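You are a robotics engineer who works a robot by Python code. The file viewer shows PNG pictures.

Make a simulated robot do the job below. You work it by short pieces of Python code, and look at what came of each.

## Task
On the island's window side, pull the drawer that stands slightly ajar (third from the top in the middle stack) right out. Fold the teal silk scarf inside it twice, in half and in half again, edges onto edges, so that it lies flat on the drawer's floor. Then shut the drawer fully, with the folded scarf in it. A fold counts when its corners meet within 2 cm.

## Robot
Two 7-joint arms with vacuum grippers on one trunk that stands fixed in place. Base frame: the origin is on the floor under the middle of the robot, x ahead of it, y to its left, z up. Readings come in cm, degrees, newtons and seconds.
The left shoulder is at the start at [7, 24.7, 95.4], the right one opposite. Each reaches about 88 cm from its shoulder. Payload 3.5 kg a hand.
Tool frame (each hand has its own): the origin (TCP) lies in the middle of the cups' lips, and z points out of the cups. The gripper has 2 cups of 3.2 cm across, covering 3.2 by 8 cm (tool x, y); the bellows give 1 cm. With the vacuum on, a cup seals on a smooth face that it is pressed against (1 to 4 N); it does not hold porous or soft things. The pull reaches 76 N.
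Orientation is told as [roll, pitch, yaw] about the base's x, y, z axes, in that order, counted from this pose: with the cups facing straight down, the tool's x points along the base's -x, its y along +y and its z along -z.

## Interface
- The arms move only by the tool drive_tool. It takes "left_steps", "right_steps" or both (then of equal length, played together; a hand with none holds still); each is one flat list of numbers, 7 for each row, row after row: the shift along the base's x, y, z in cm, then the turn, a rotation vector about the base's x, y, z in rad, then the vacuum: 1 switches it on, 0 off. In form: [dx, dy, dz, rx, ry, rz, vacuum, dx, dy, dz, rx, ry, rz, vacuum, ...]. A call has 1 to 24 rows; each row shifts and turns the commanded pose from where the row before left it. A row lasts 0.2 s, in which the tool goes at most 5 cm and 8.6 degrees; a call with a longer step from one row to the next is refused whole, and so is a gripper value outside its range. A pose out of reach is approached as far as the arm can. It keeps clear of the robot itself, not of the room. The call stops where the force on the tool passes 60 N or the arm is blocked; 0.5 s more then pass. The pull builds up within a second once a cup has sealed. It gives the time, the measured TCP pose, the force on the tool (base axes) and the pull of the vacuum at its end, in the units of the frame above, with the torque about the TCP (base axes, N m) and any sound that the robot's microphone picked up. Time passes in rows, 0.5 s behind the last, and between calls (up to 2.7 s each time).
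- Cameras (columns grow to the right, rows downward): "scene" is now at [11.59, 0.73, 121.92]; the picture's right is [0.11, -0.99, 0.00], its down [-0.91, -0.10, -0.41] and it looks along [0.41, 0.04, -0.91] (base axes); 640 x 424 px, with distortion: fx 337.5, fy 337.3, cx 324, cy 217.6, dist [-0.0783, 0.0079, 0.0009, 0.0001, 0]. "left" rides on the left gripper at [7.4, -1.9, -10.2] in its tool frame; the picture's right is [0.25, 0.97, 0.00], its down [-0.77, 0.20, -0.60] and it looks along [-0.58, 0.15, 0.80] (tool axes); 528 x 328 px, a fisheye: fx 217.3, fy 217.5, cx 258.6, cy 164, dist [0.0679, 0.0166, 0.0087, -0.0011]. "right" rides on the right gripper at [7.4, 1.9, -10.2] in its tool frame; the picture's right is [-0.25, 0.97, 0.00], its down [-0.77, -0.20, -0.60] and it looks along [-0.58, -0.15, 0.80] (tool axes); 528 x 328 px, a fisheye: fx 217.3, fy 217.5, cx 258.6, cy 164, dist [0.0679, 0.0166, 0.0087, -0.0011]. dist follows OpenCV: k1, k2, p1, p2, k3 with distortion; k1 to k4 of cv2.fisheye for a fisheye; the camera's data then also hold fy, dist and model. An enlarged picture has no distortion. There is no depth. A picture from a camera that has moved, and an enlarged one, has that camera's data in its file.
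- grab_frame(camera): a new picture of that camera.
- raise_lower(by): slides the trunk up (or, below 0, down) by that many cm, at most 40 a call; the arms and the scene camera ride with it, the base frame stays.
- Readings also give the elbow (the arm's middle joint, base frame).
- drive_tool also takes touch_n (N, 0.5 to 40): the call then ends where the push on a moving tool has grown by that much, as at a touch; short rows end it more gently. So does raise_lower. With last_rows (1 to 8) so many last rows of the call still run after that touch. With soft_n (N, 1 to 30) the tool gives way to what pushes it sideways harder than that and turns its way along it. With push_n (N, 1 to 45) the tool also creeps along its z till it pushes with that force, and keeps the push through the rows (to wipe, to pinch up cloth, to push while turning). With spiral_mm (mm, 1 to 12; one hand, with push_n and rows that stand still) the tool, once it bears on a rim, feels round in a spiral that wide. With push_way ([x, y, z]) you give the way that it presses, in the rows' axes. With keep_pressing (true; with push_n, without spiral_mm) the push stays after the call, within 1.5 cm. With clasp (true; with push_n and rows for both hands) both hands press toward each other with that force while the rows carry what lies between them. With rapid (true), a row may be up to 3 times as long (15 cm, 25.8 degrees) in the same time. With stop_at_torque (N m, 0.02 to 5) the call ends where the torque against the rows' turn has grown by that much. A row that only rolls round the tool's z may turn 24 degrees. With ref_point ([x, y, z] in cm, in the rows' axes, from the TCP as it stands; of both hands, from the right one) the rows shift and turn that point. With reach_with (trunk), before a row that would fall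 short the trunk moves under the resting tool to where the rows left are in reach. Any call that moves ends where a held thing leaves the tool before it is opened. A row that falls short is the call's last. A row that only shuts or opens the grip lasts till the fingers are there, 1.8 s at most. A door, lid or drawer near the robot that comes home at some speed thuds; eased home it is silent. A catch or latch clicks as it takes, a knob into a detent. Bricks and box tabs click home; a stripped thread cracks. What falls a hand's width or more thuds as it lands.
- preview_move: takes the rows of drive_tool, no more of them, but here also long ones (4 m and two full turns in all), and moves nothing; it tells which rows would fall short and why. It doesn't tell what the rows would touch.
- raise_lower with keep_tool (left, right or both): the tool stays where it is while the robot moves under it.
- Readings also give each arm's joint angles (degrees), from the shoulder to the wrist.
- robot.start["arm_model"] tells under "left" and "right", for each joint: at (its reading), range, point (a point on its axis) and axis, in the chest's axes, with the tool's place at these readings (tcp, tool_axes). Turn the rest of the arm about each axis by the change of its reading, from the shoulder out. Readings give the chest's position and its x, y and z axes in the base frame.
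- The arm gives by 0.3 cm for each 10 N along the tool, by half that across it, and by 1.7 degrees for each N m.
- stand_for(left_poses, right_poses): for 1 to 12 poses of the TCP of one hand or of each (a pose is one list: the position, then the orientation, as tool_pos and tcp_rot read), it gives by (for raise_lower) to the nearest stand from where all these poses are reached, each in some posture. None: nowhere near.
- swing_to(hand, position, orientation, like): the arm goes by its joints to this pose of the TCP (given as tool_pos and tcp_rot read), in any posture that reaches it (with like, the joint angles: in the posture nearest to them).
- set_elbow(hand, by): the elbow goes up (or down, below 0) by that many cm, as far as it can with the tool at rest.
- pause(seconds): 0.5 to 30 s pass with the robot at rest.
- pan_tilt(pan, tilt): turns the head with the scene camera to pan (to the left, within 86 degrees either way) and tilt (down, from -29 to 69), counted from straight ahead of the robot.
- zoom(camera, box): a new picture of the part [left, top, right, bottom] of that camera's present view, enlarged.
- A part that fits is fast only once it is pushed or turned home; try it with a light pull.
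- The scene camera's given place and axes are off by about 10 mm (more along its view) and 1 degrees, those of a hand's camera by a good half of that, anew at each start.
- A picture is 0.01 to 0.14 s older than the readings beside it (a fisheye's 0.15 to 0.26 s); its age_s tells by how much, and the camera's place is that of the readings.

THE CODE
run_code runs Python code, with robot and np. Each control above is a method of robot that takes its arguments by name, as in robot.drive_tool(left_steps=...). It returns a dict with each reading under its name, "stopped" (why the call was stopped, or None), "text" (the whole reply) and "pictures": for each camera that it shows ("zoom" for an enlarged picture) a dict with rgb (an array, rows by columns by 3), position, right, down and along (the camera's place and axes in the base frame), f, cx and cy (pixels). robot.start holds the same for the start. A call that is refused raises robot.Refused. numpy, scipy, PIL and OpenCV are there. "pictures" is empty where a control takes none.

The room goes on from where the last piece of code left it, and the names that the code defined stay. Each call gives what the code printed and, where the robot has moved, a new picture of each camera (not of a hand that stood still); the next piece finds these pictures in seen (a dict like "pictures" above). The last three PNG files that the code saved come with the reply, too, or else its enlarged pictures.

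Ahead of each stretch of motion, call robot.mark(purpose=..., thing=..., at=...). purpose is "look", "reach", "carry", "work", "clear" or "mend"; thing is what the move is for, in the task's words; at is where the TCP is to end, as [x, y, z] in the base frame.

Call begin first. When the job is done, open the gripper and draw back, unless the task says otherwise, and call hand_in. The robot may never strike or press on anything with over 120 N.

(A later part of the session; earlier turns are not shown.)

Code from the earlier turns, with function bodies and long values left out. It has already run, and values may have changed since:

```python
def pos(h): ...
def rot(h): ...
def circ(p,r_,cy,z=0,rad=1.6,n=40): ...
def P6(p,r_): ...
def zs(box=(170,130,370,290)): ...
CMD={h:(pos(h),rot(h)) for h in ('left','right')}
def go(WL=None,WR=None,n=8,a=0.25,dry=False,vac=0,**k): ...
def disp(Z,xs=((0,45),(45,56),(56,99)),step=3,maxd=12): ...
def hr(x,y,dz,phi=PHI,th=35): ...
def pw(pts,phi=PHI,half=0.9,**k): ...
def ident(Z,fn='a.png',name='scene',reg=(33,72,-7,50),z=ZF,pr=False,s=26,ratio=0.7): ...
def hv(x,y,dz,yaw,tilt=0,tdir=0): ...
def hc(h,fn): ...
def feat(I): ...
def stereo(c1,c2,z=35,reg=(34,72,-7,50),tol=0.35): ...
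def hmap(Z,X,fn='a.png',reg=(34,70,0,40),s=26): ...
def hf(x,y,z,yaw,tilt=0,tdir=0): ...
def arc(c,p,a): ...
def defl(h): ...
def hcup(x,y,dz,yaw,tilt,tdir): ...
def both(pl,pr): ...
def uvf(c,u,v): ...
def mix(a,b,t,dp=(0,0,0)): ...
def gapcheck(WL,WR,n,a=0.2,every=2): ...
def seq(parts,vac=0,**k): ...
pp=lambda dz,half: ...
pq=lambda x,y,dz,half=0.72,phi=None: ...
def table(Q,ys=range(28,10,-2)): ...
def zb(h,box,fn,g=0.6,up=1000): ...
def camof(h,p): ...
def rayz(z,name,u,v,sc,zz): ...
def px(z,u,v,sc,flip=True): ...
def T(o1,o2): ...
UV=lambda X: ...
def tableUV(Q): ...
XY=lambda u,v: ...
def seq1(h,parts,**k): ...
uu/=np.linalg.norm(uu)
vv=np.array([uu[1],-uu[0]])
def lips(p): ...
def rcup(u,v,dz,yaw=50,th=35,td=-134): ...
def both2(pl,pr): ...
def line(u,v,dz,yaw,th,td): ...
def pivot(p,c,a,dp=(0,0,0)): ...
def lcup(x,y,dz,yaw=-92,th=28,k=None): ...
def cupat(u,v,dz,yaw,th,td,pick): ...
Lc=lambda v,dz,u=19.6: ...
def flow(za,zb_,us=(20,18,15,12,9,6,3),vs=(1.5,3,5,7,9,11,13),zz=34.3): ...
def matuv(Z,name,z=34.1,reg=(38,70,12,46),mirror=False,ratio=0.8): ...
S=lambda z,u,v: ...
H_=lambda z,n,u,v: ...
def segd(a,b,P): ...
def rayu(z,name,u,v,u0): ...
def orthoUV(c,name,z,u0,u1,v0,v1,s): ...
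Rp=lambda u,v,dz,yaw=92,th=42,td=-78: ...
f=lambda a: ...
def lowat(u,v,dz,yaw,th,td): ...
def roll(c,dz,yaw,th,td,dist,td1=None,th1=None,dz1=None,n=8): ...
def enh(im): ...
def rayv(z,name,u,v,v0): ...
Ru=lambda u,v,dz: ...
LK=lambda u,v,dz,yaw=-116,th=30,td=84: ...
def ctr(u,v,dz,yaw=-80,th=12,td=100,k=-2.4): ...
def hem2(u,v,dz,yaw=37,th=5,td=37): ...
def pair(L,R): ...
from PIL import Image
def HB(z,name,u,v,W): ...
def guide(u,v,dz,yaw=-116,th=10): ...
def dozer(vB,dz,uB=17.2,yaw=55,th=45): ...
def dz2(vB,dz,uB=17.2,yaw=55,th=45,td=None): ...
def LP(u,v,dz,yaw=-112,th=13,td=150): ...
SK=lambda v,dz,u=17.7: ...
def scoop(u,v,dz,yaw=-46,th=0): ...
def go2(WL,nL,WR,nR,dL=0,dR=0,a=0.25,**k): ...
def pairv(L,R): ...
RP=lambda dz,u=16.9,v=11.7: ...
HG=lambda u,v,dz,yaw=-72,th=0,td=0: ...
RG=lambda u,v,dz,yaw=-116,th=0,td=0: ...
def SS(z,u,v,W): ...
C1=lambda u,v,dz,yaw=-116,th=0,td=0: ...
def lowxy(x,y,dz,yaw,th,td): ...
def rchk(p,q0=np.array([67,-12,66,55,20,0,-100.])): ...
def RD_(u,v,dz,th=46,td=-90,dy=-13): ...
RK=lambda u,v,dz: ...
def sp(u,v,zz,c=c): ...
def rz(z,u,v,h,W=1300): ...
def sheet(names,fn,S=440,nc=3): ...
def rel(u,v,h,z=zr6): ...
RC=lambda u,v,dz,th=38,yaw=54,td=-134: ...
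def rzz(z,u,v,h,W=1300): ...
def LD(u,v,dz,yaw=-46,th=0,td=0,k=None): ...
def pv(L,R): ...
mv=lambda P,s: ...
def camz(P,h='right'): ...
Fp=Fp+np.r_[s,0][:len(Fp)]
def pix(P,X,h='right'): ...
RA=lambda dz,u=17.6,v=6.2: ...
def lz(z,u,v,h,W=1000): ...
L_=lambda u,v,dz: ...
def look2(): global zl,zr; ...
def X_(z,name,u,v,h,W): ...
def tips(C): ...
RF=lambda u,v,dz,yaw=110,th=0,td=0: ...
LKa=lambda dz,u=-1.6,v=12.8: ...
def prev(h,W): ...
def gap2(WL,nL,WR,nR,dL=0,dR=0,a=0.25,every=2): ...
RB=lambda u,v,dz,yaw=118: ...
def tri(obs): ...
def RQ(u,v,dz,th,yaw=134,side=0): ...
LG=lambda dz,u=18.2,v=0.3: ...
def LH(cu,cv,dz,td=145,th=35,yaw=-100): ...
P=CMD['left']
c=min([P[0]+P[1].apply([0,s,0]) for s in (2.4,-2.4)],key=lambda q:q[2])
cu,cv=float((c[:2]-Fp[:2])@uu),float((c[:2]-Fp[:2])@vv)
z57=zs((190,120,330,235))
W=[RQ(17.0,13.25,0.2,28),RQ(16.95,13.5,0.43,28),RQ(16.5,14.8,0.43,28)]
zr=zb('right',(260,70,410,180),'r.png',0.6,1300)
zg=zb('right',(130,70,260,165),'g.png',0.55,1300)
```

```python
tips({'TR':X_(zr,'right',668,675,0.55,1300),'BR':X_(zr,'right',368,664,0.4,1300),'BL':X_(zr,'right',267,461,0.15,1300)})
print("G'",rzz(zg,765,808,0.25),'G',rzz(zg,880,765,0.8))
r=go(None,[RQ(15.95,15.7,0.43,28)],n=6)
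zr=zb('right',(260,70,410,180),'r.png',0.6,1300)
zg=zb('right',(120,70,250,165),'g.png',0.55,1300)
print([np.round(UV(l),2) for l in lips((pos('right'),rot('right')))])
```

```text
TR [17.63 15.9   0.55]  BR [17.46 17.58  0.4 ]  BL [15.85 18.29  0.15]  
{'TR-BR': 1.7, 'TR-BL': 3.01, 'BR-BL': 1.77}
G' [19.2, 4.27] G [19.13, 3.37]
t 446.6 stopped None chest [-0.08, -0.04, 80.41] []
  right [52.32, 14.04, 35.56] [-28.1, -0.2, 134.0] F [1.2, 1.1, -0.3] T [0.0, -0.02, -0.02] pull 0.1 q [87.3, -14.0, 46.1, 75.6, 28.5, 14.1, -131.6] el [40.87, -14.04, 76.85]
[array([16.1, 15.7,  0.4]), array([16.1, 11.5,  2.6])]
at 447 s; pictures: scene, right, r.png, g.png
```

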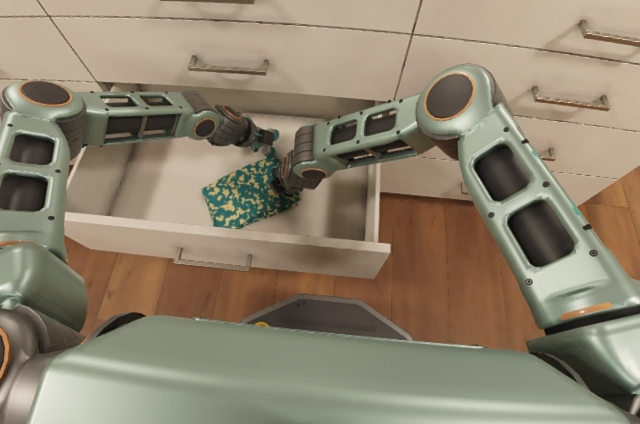

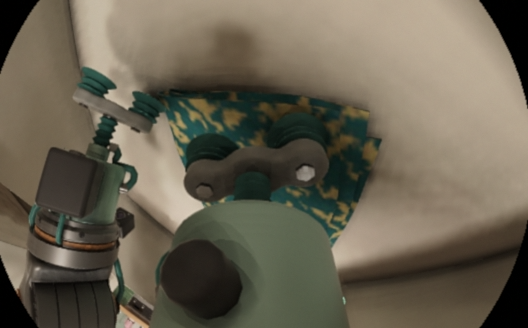

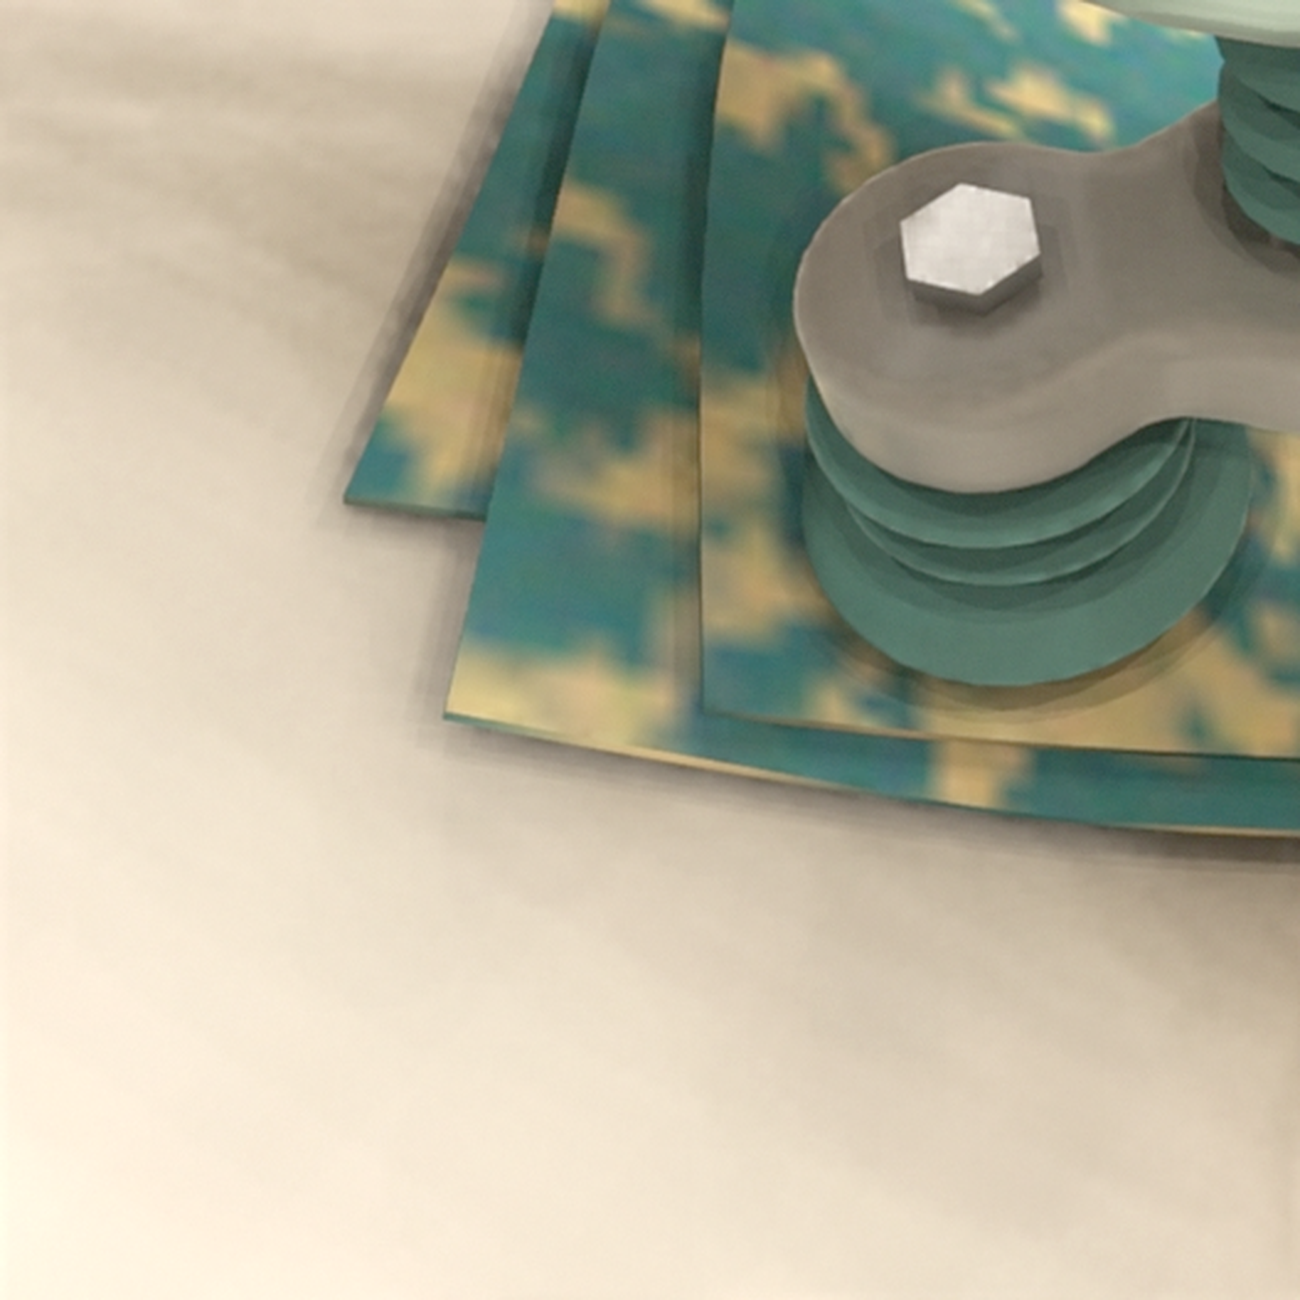

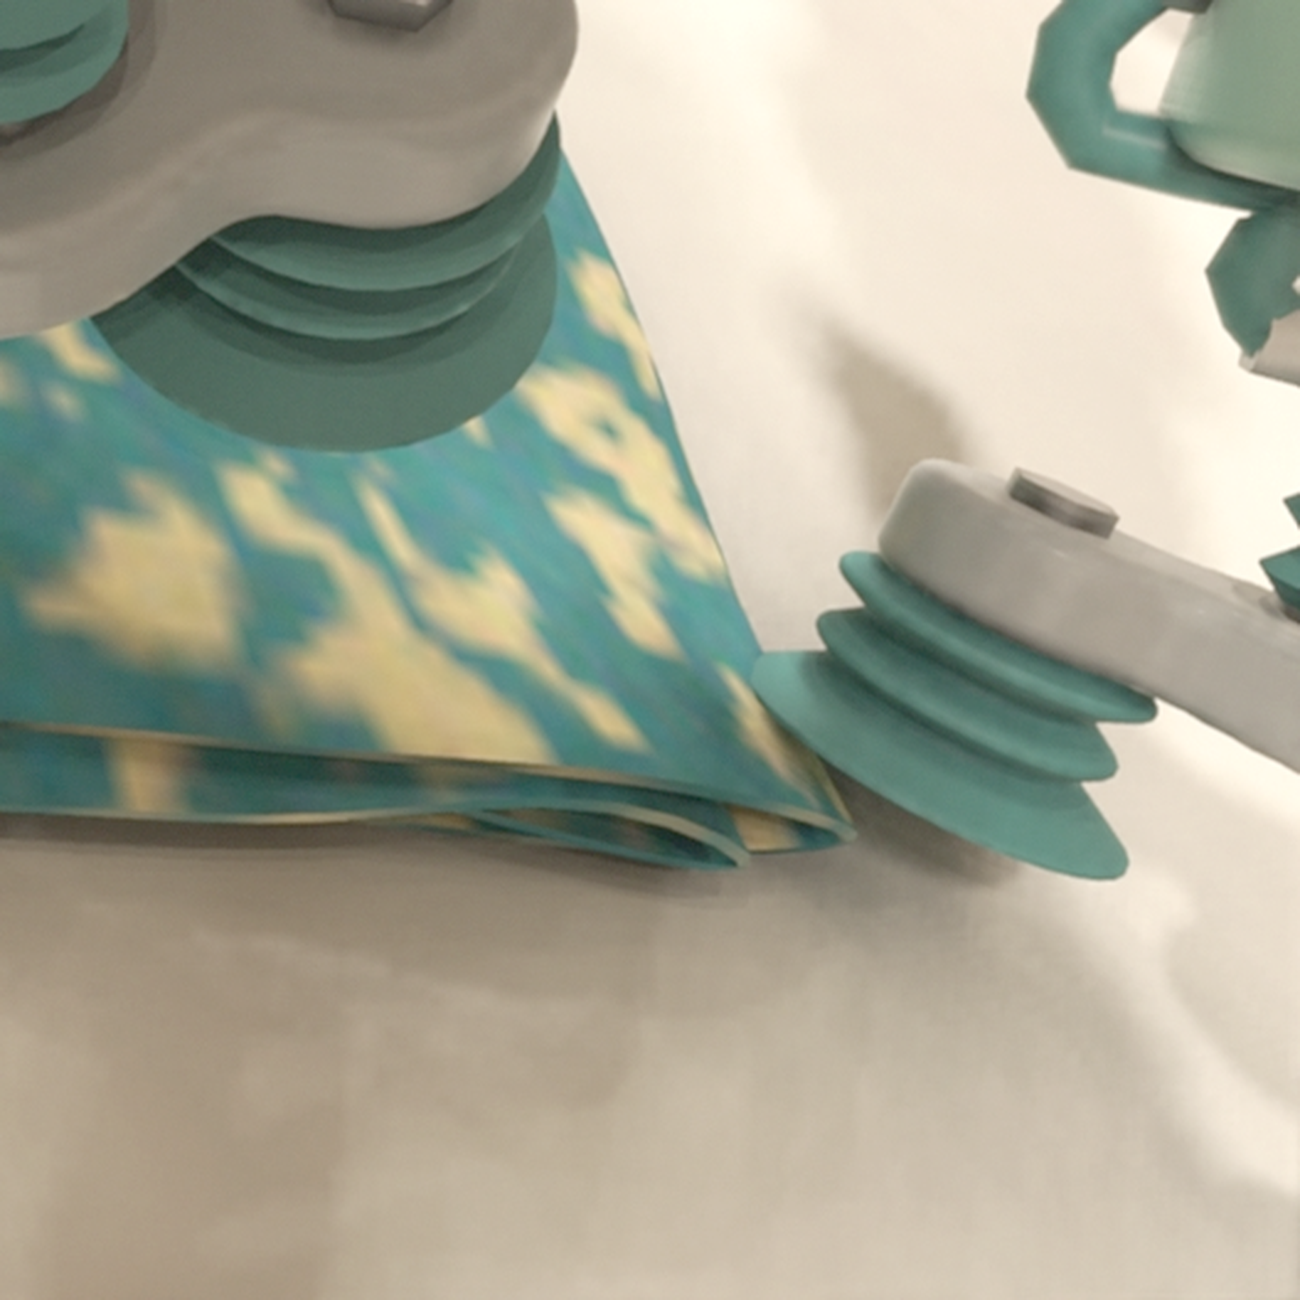

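```python
tips({'TR':X_(zr,'right',704,712,0.55,1300),'BR':X_(zr,'right',444,716,0.4,1300),'BL':X_(zr,'right',344,500,0.15,1300)})
print("G'",rzz(zg,747,860,0.25),'G',rzz(zg,856,835,0.25))
z58=zs((190,120,330,235)); Image.fromarray(z58['rgb']).resize((1200,int(1200*z58['rgb'].shape[0]/z58['rgb'].shape[1]))).save('s.png')
zl=zb('left',(100,100,230,230),'l.png',0.6,1200)
```

```text
TR [17.41 16.5   0.55]  BR [17.33 17.95  0.4 ]  BL [15.66 18.63  0.15]  
{'TR-BR': 1.47, 'TR-BL': 2.79, 'BR-BL': 1.82}
G' [19.29, 4.48] G [19.19, 2.9]
at 447 s; pictures: s.png, l.png
```

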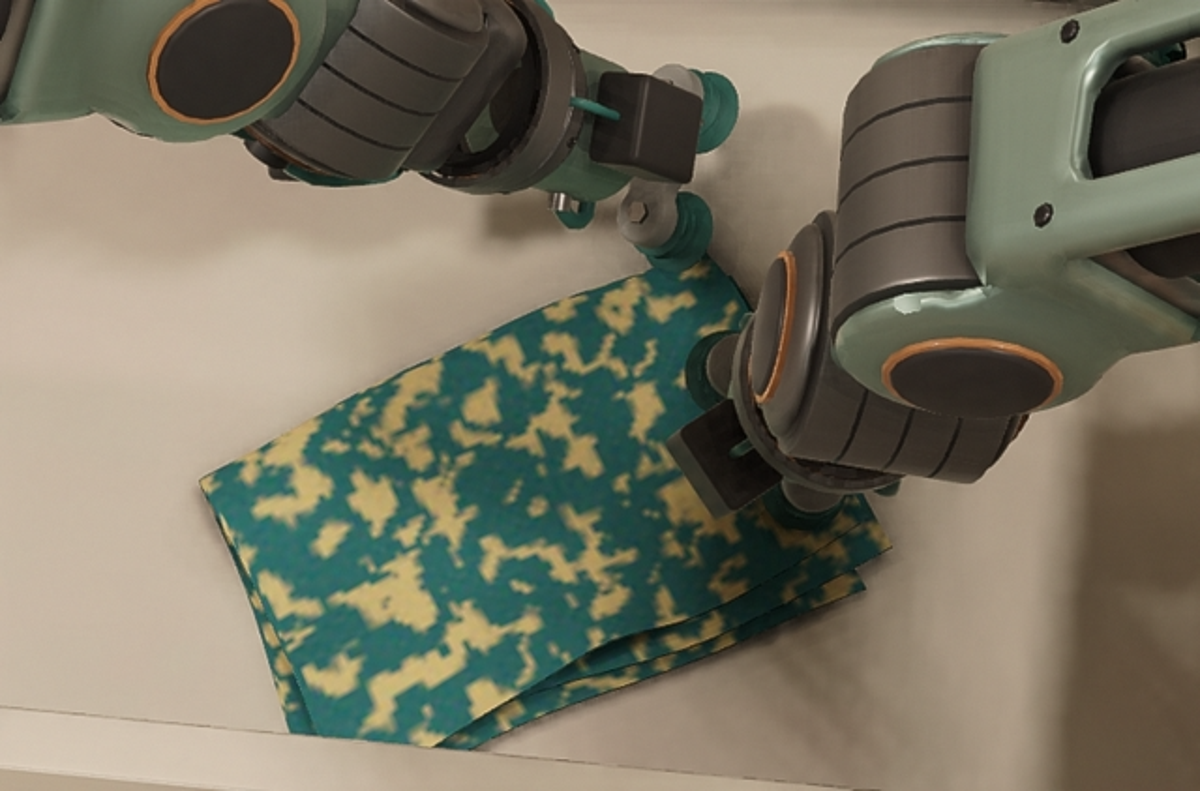

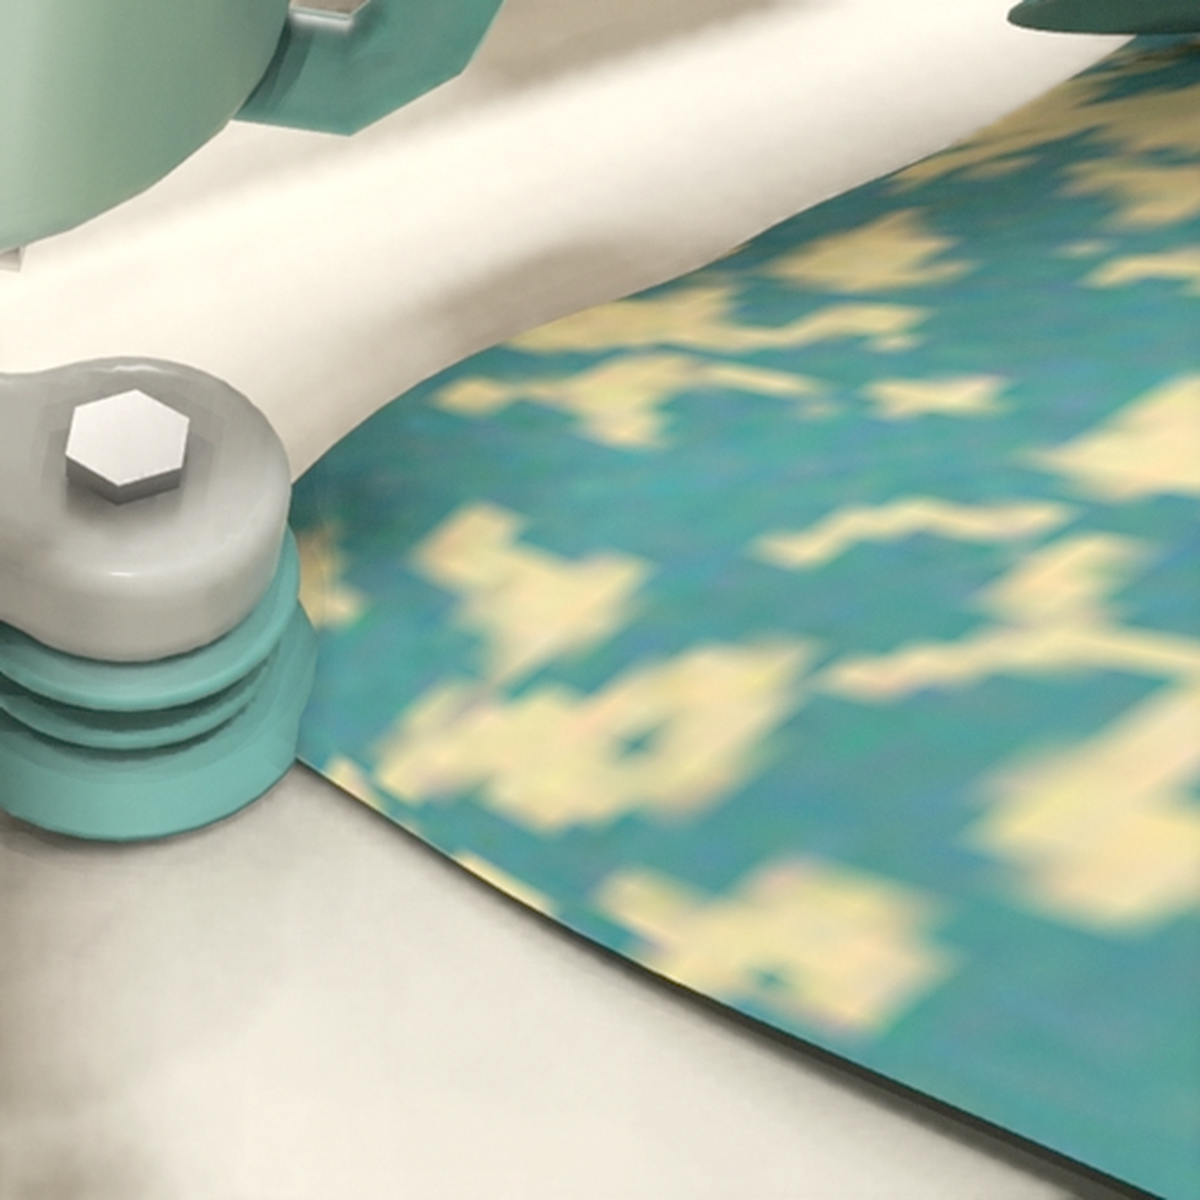

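```python
zg2=zb('right',(155,70,235,130),'g.png',0.5,1300)
zm=zb('right',(215,70,315,135),'m.png',0.5,1300)
print(np.round([(zg2['position'][:2]-Fp[:2])@uu,(zg2['position'][:2]-Fp[:2])@vv,zg2['position'][2]-33.3],1))
z59=zs((255,140,305,190)); Image.fromarray(z59['rgb']).resize((1200,int(1200*z59['rgb'].shape[0]/z59['rgb'].shape[1])),Image.LANCZOS).save('s.png')
```

```text
[23.4 18.7 10.3]
at 447 s; pictures: g.png, m.png, s.png
```

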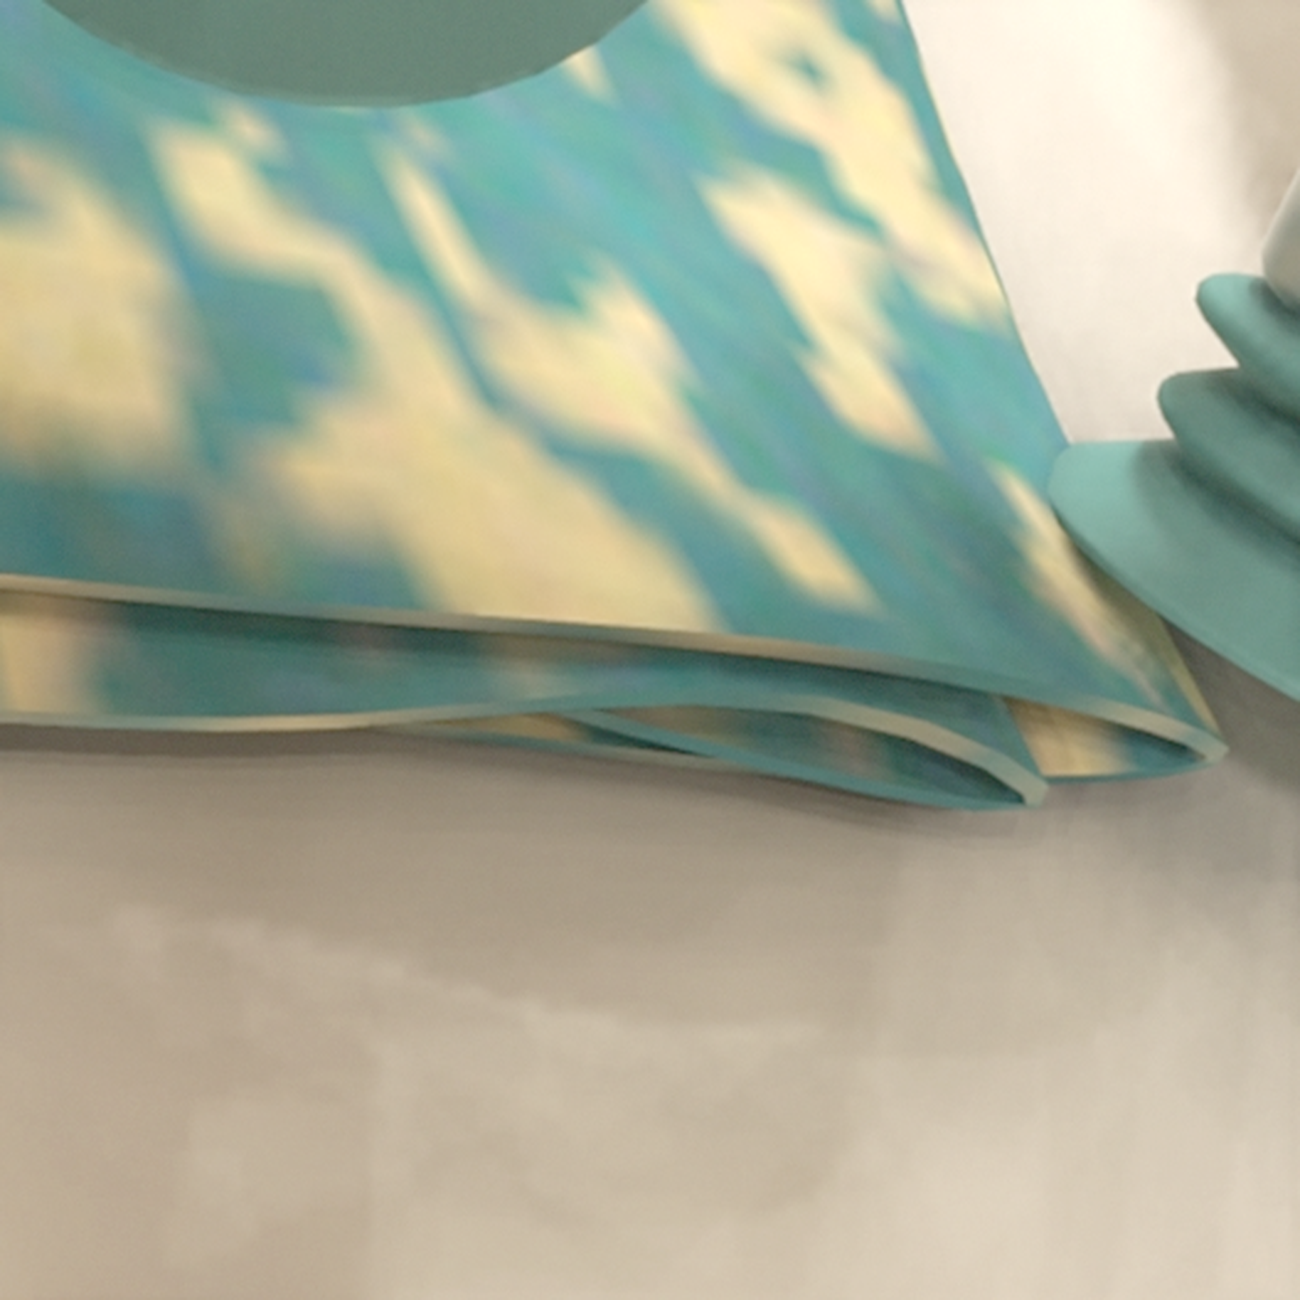

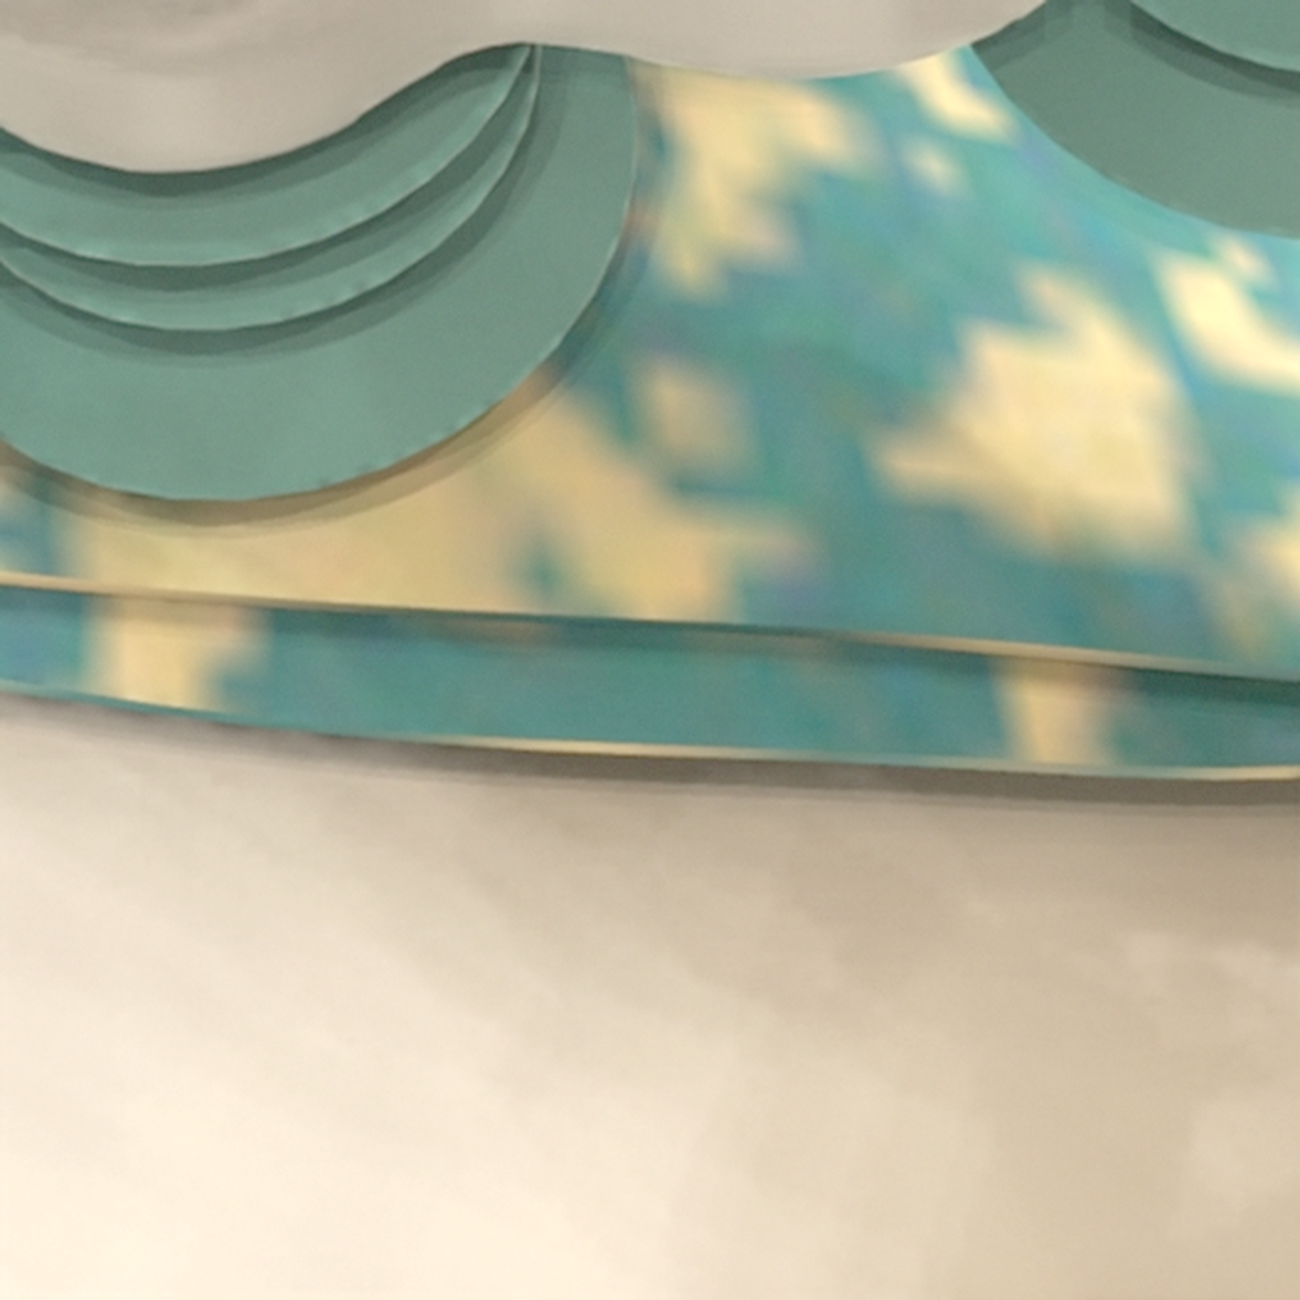

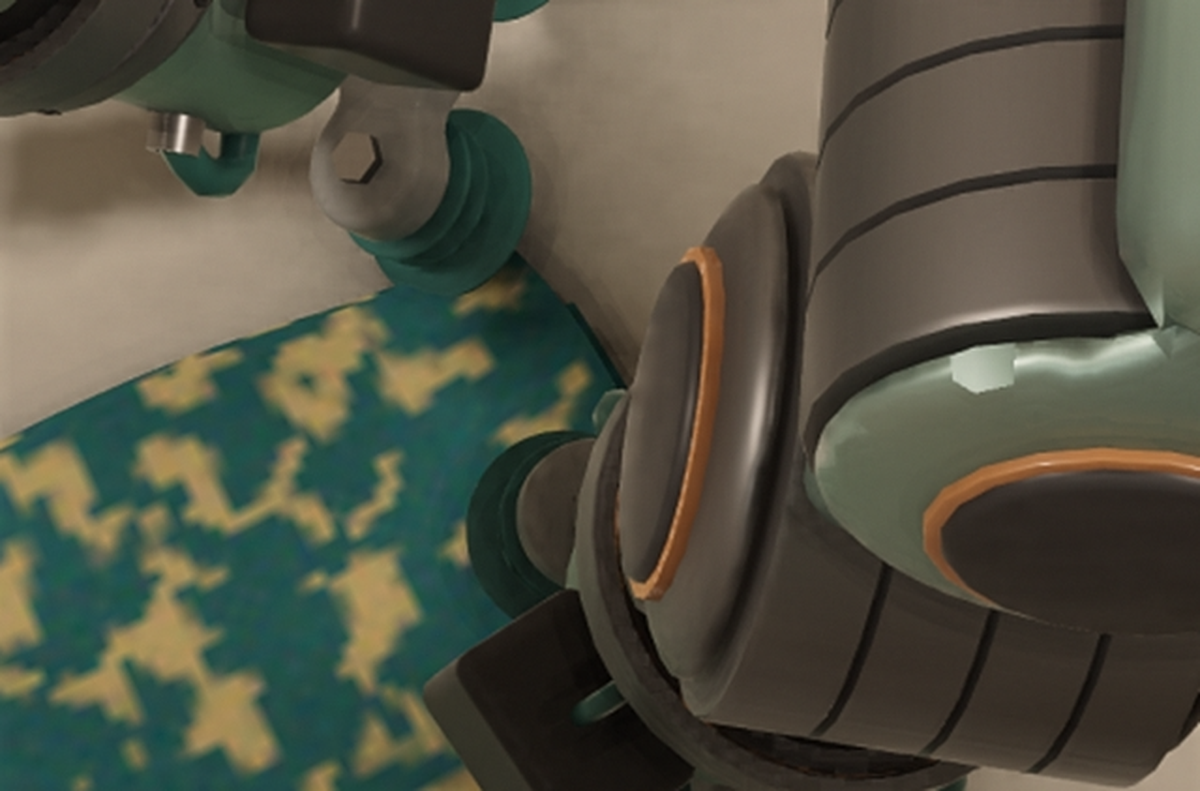

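```python
print('TL',[rzz(zg2,x,y,0.1) for x,y in ((380,728),(560,750),(720,768),(1045,778),(1140,777))])
print('BL',[rzz(zg2,x,y,0.22) for x,y in ((570,712),(740,768),(900,800),(1030,803))])
print('BR',[rzz(zg2,x,y,h) for x,y,h in ((0,720,0.35),(200,727,0.35),(400,722,0.45),(700,700,0.7),(850,712,0.65),(1045,790,0.35))])
print('TR',[rzz(zg2,x,y,h) for x,y,h in ((0,582,0.8),(400,618,0.9),(800,652,0.95),(1000,690,0.75),(1225,750,0.3))])
from PIL import ImageDraw
def proj(z,name,X,W):
    from scipy.optimize import least_squares
    h=X[2]-33.3
    f=lambda p:(X_(z,name,p[0],p[1],h,W)-X)[:2]
    return least_squares(f,[W/2,W/2],x_scale=100,diff_step=1e-3).x
def overlay(z,name,fn,pts,W=1300):
    a=z['rgb'][::-1,::-1].astype(float)/255; im=Image.fromarray((255*np.clip(a/np.percentile(a,99),0,1)**0.55).astype(np.uint8)).resize((W,W),Image.LANCZOS); d=ImageDraw.Draw(im)
    for X in pts:
        x,y=proj(z,name,X,W); d.ellipse([x-3,y-3,x+3,y+3],fill=(255,0,0))
    im.save(fn)
p,r_=pos('left'),rot('left'); low=min(l[2] for l in lips((p,r_))); c=(33.4-low)/abs(r_.apply([0,0,-1])[2]); print('compress',c)
pc=p+r_.apply([0,0,1])*c*np.sign(r_.apply([0,0,1])[2])
print([np.round(UV(l),2) for l in lips((pc,r_))])
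overlay(zg,'right','g.png',list(circ(pc,r_,2.4,n=25))+list(circ(pc,r_,-2.4,n=25)))
```

```text
TL [[18.64, 8.4], [18.81, 7.39], [18.96, 6.42], [19.17, 4.19], [19.22, 3.46]]
BL [[18.68, 7.35], [19.01, 6.43], [19.23, 5.47], [19.32, 4.56]]
BR [[18.57, 10.63], [18.66, 9.63], [18.75, 8.63], [18.85, 7.06], [18.95, 6.07], [19.3, 4.58]]
TR [[18.18, 10.77], [18.47, 8.85], [18.76, 6.59], [18.94, 5.09], [19.19, 2.97]]
compress 0.45032568687642266
[array([20.7, -1.1,  2.3]), array([17.6,  1.7,  0.1])]
at 447 s; pictures: g.png
```

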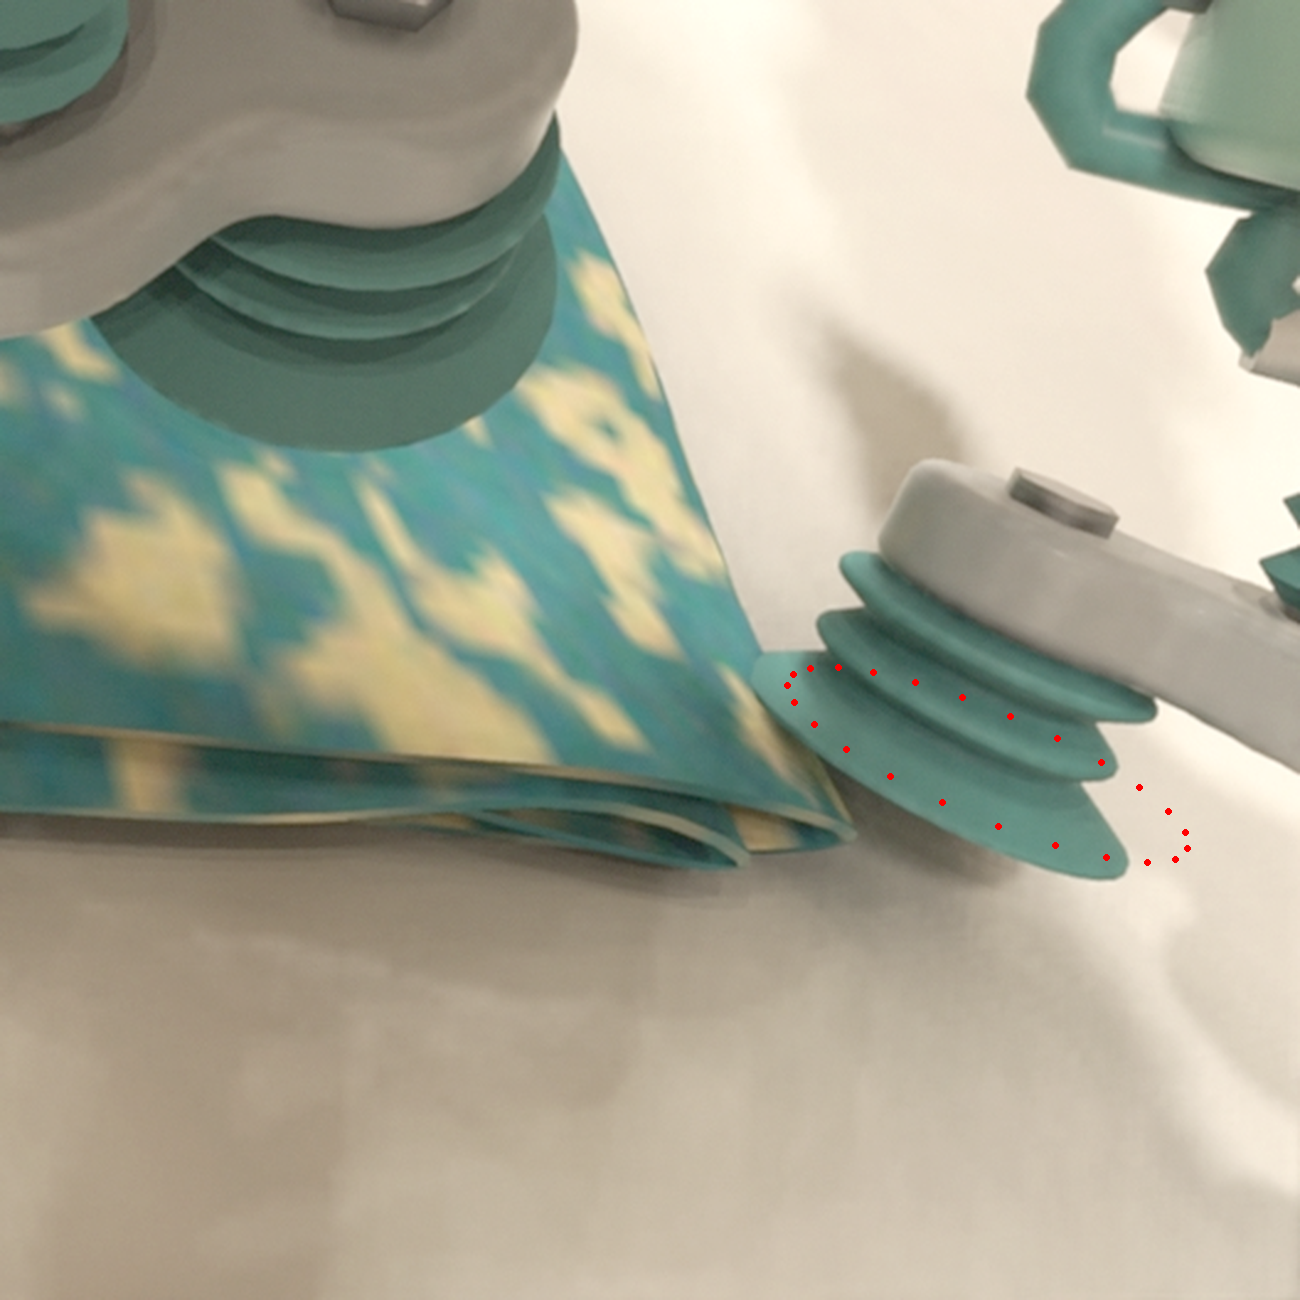

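```python
RT=lambda dz,u=17.15,v=15.8: lowat(u,v,dz,138,33,-92)
def ax(P,d): return (P[0]+P[1].apply([0,0,1])*d,P[1])   # shift along the tool axis, + is away from the work
LE=lambda u,v,dz,th=32: lowat(u,v,dz,-100,th,140)
print(ax(RT(0),1)[0]-RT(0)[0])
WR=[RQ(16.0,15.7,1.2,28),RT(1.3,16.9,15.8),RT(0.3),ax(RT(0.3),-1.0)]
WL=[LH(cu-0.1,cv+1.0,1.2,134),LE(19.2,3.2,2.0),LE(19.5,4.4,1.6)]
gap2(WL,8,WR,10,7,0,every=3)
print([np.round(UV(l),2) for l in lips(RT(0.3))],'camz %.1f'%camz(RT(0.3)))
```

```text
[-0.02 -0.54  0.84]
3 [64.1 18.9 35.1] [52.2 14.  36.5] gap 5.1 (5.2, 'h2', 14) (7.8, 'front', 17) lip -0.2 1.4 err 0.0 0.0
6 [64.1 18.9 35.1] [52.  13.9 36.6] gap 5.2 (5.2, 'h2', 14) (6.9, 'wallR', 9) lip -0.2 1.4 err 0.0 0.0
9 [64.2 19.  36.1] [52.1 13.8 35. ] gap 6.4 (4.7, 'h2', 14) (5.4, 'wallR', 15) lip 0.8 -0.2 err 0.0 0.0
12 [64.2 17.3 37.3] [52.1 14.1 34.7] gap 5.0 (3.9, 'h2', 15) (5.5, 'wallR', 14) lip 2.1 -0.4 err 0.0 0.0
15 [63.5 15.8 36.9] [52.1 14.1 34.7] gap 3.6 (4.6, 'h2', 15) (5.5, 'wallR', 14) lip 1.7 -0.4 err 0.0 0.0
every row is in reach
[array([17.2, 15.8,  0.4]), array([17.2, 11.4,  2.4])] camz 7.9
at 447 s; pictures: scene
```

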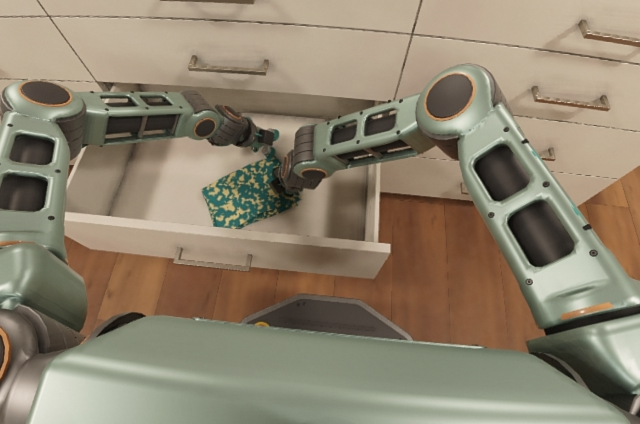

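```python
RT=lambda dz,u=17.3,v=15.9: lowat(u,v,dz,138,33,-92)
WR=[RQ(16.0,15.7,1.2,28),RT(1.3,17.1,15.9),RT(0.3),ax(RT(0.3),-1.1)]
robot.mark(purpose='reach',thing='teal silk scarf',at=list(WL[-1][0]))
r=go2(WL,8,WR,10,9,0)
zr=zb('right',(260,70,410,180),'r.png',0.6,1300)
zg=zb('right',(130,60,260,160),'g.png',0.55,1300)
zl=zb('left',(120,90,250,220),'l.png',0.6,1200)
print([np.round(UV(l),2) for l in lips((pos('left'),rot('left')))],[np.round(UV(l),2) for l in lips((pos('right'),rot('right')))])
```

```text
t 450.4 stopped None chest [0.11, -0.01, 80.15] []
  left [63.19, 15.85, 36.83] [28.3, -15.4, -103.8] F [-0.4, 0.0, 0.2] T [-0.02, 0.0, 0.02] pull 0.1 q [82.7, 30.9, 58.7, 82.4, 23.1, 8.3, -139.9] el [38.86, 40.53, 74.65]
  right [52.03, 13.77, 34.64] [-26.4, -20.7, 142.6] F [0.1, 0.3, 3.0] T [-0.06, 0.0, 0.02] pull 0.1 q [83.0, -6.7, 46.3, 68.1, 13.9, -10.7, -141.5] el [41.61, -18.32, 74.0]
[array([22.6,  1.8,  3.8]), array([19.3,  4.6,  1.6])] [array([16.9, 15.7, -0.5]), array([17. , 11.3,  1.5])]
at 450 s; pictures: scene, right, left, r.png, g.png, l.png
```

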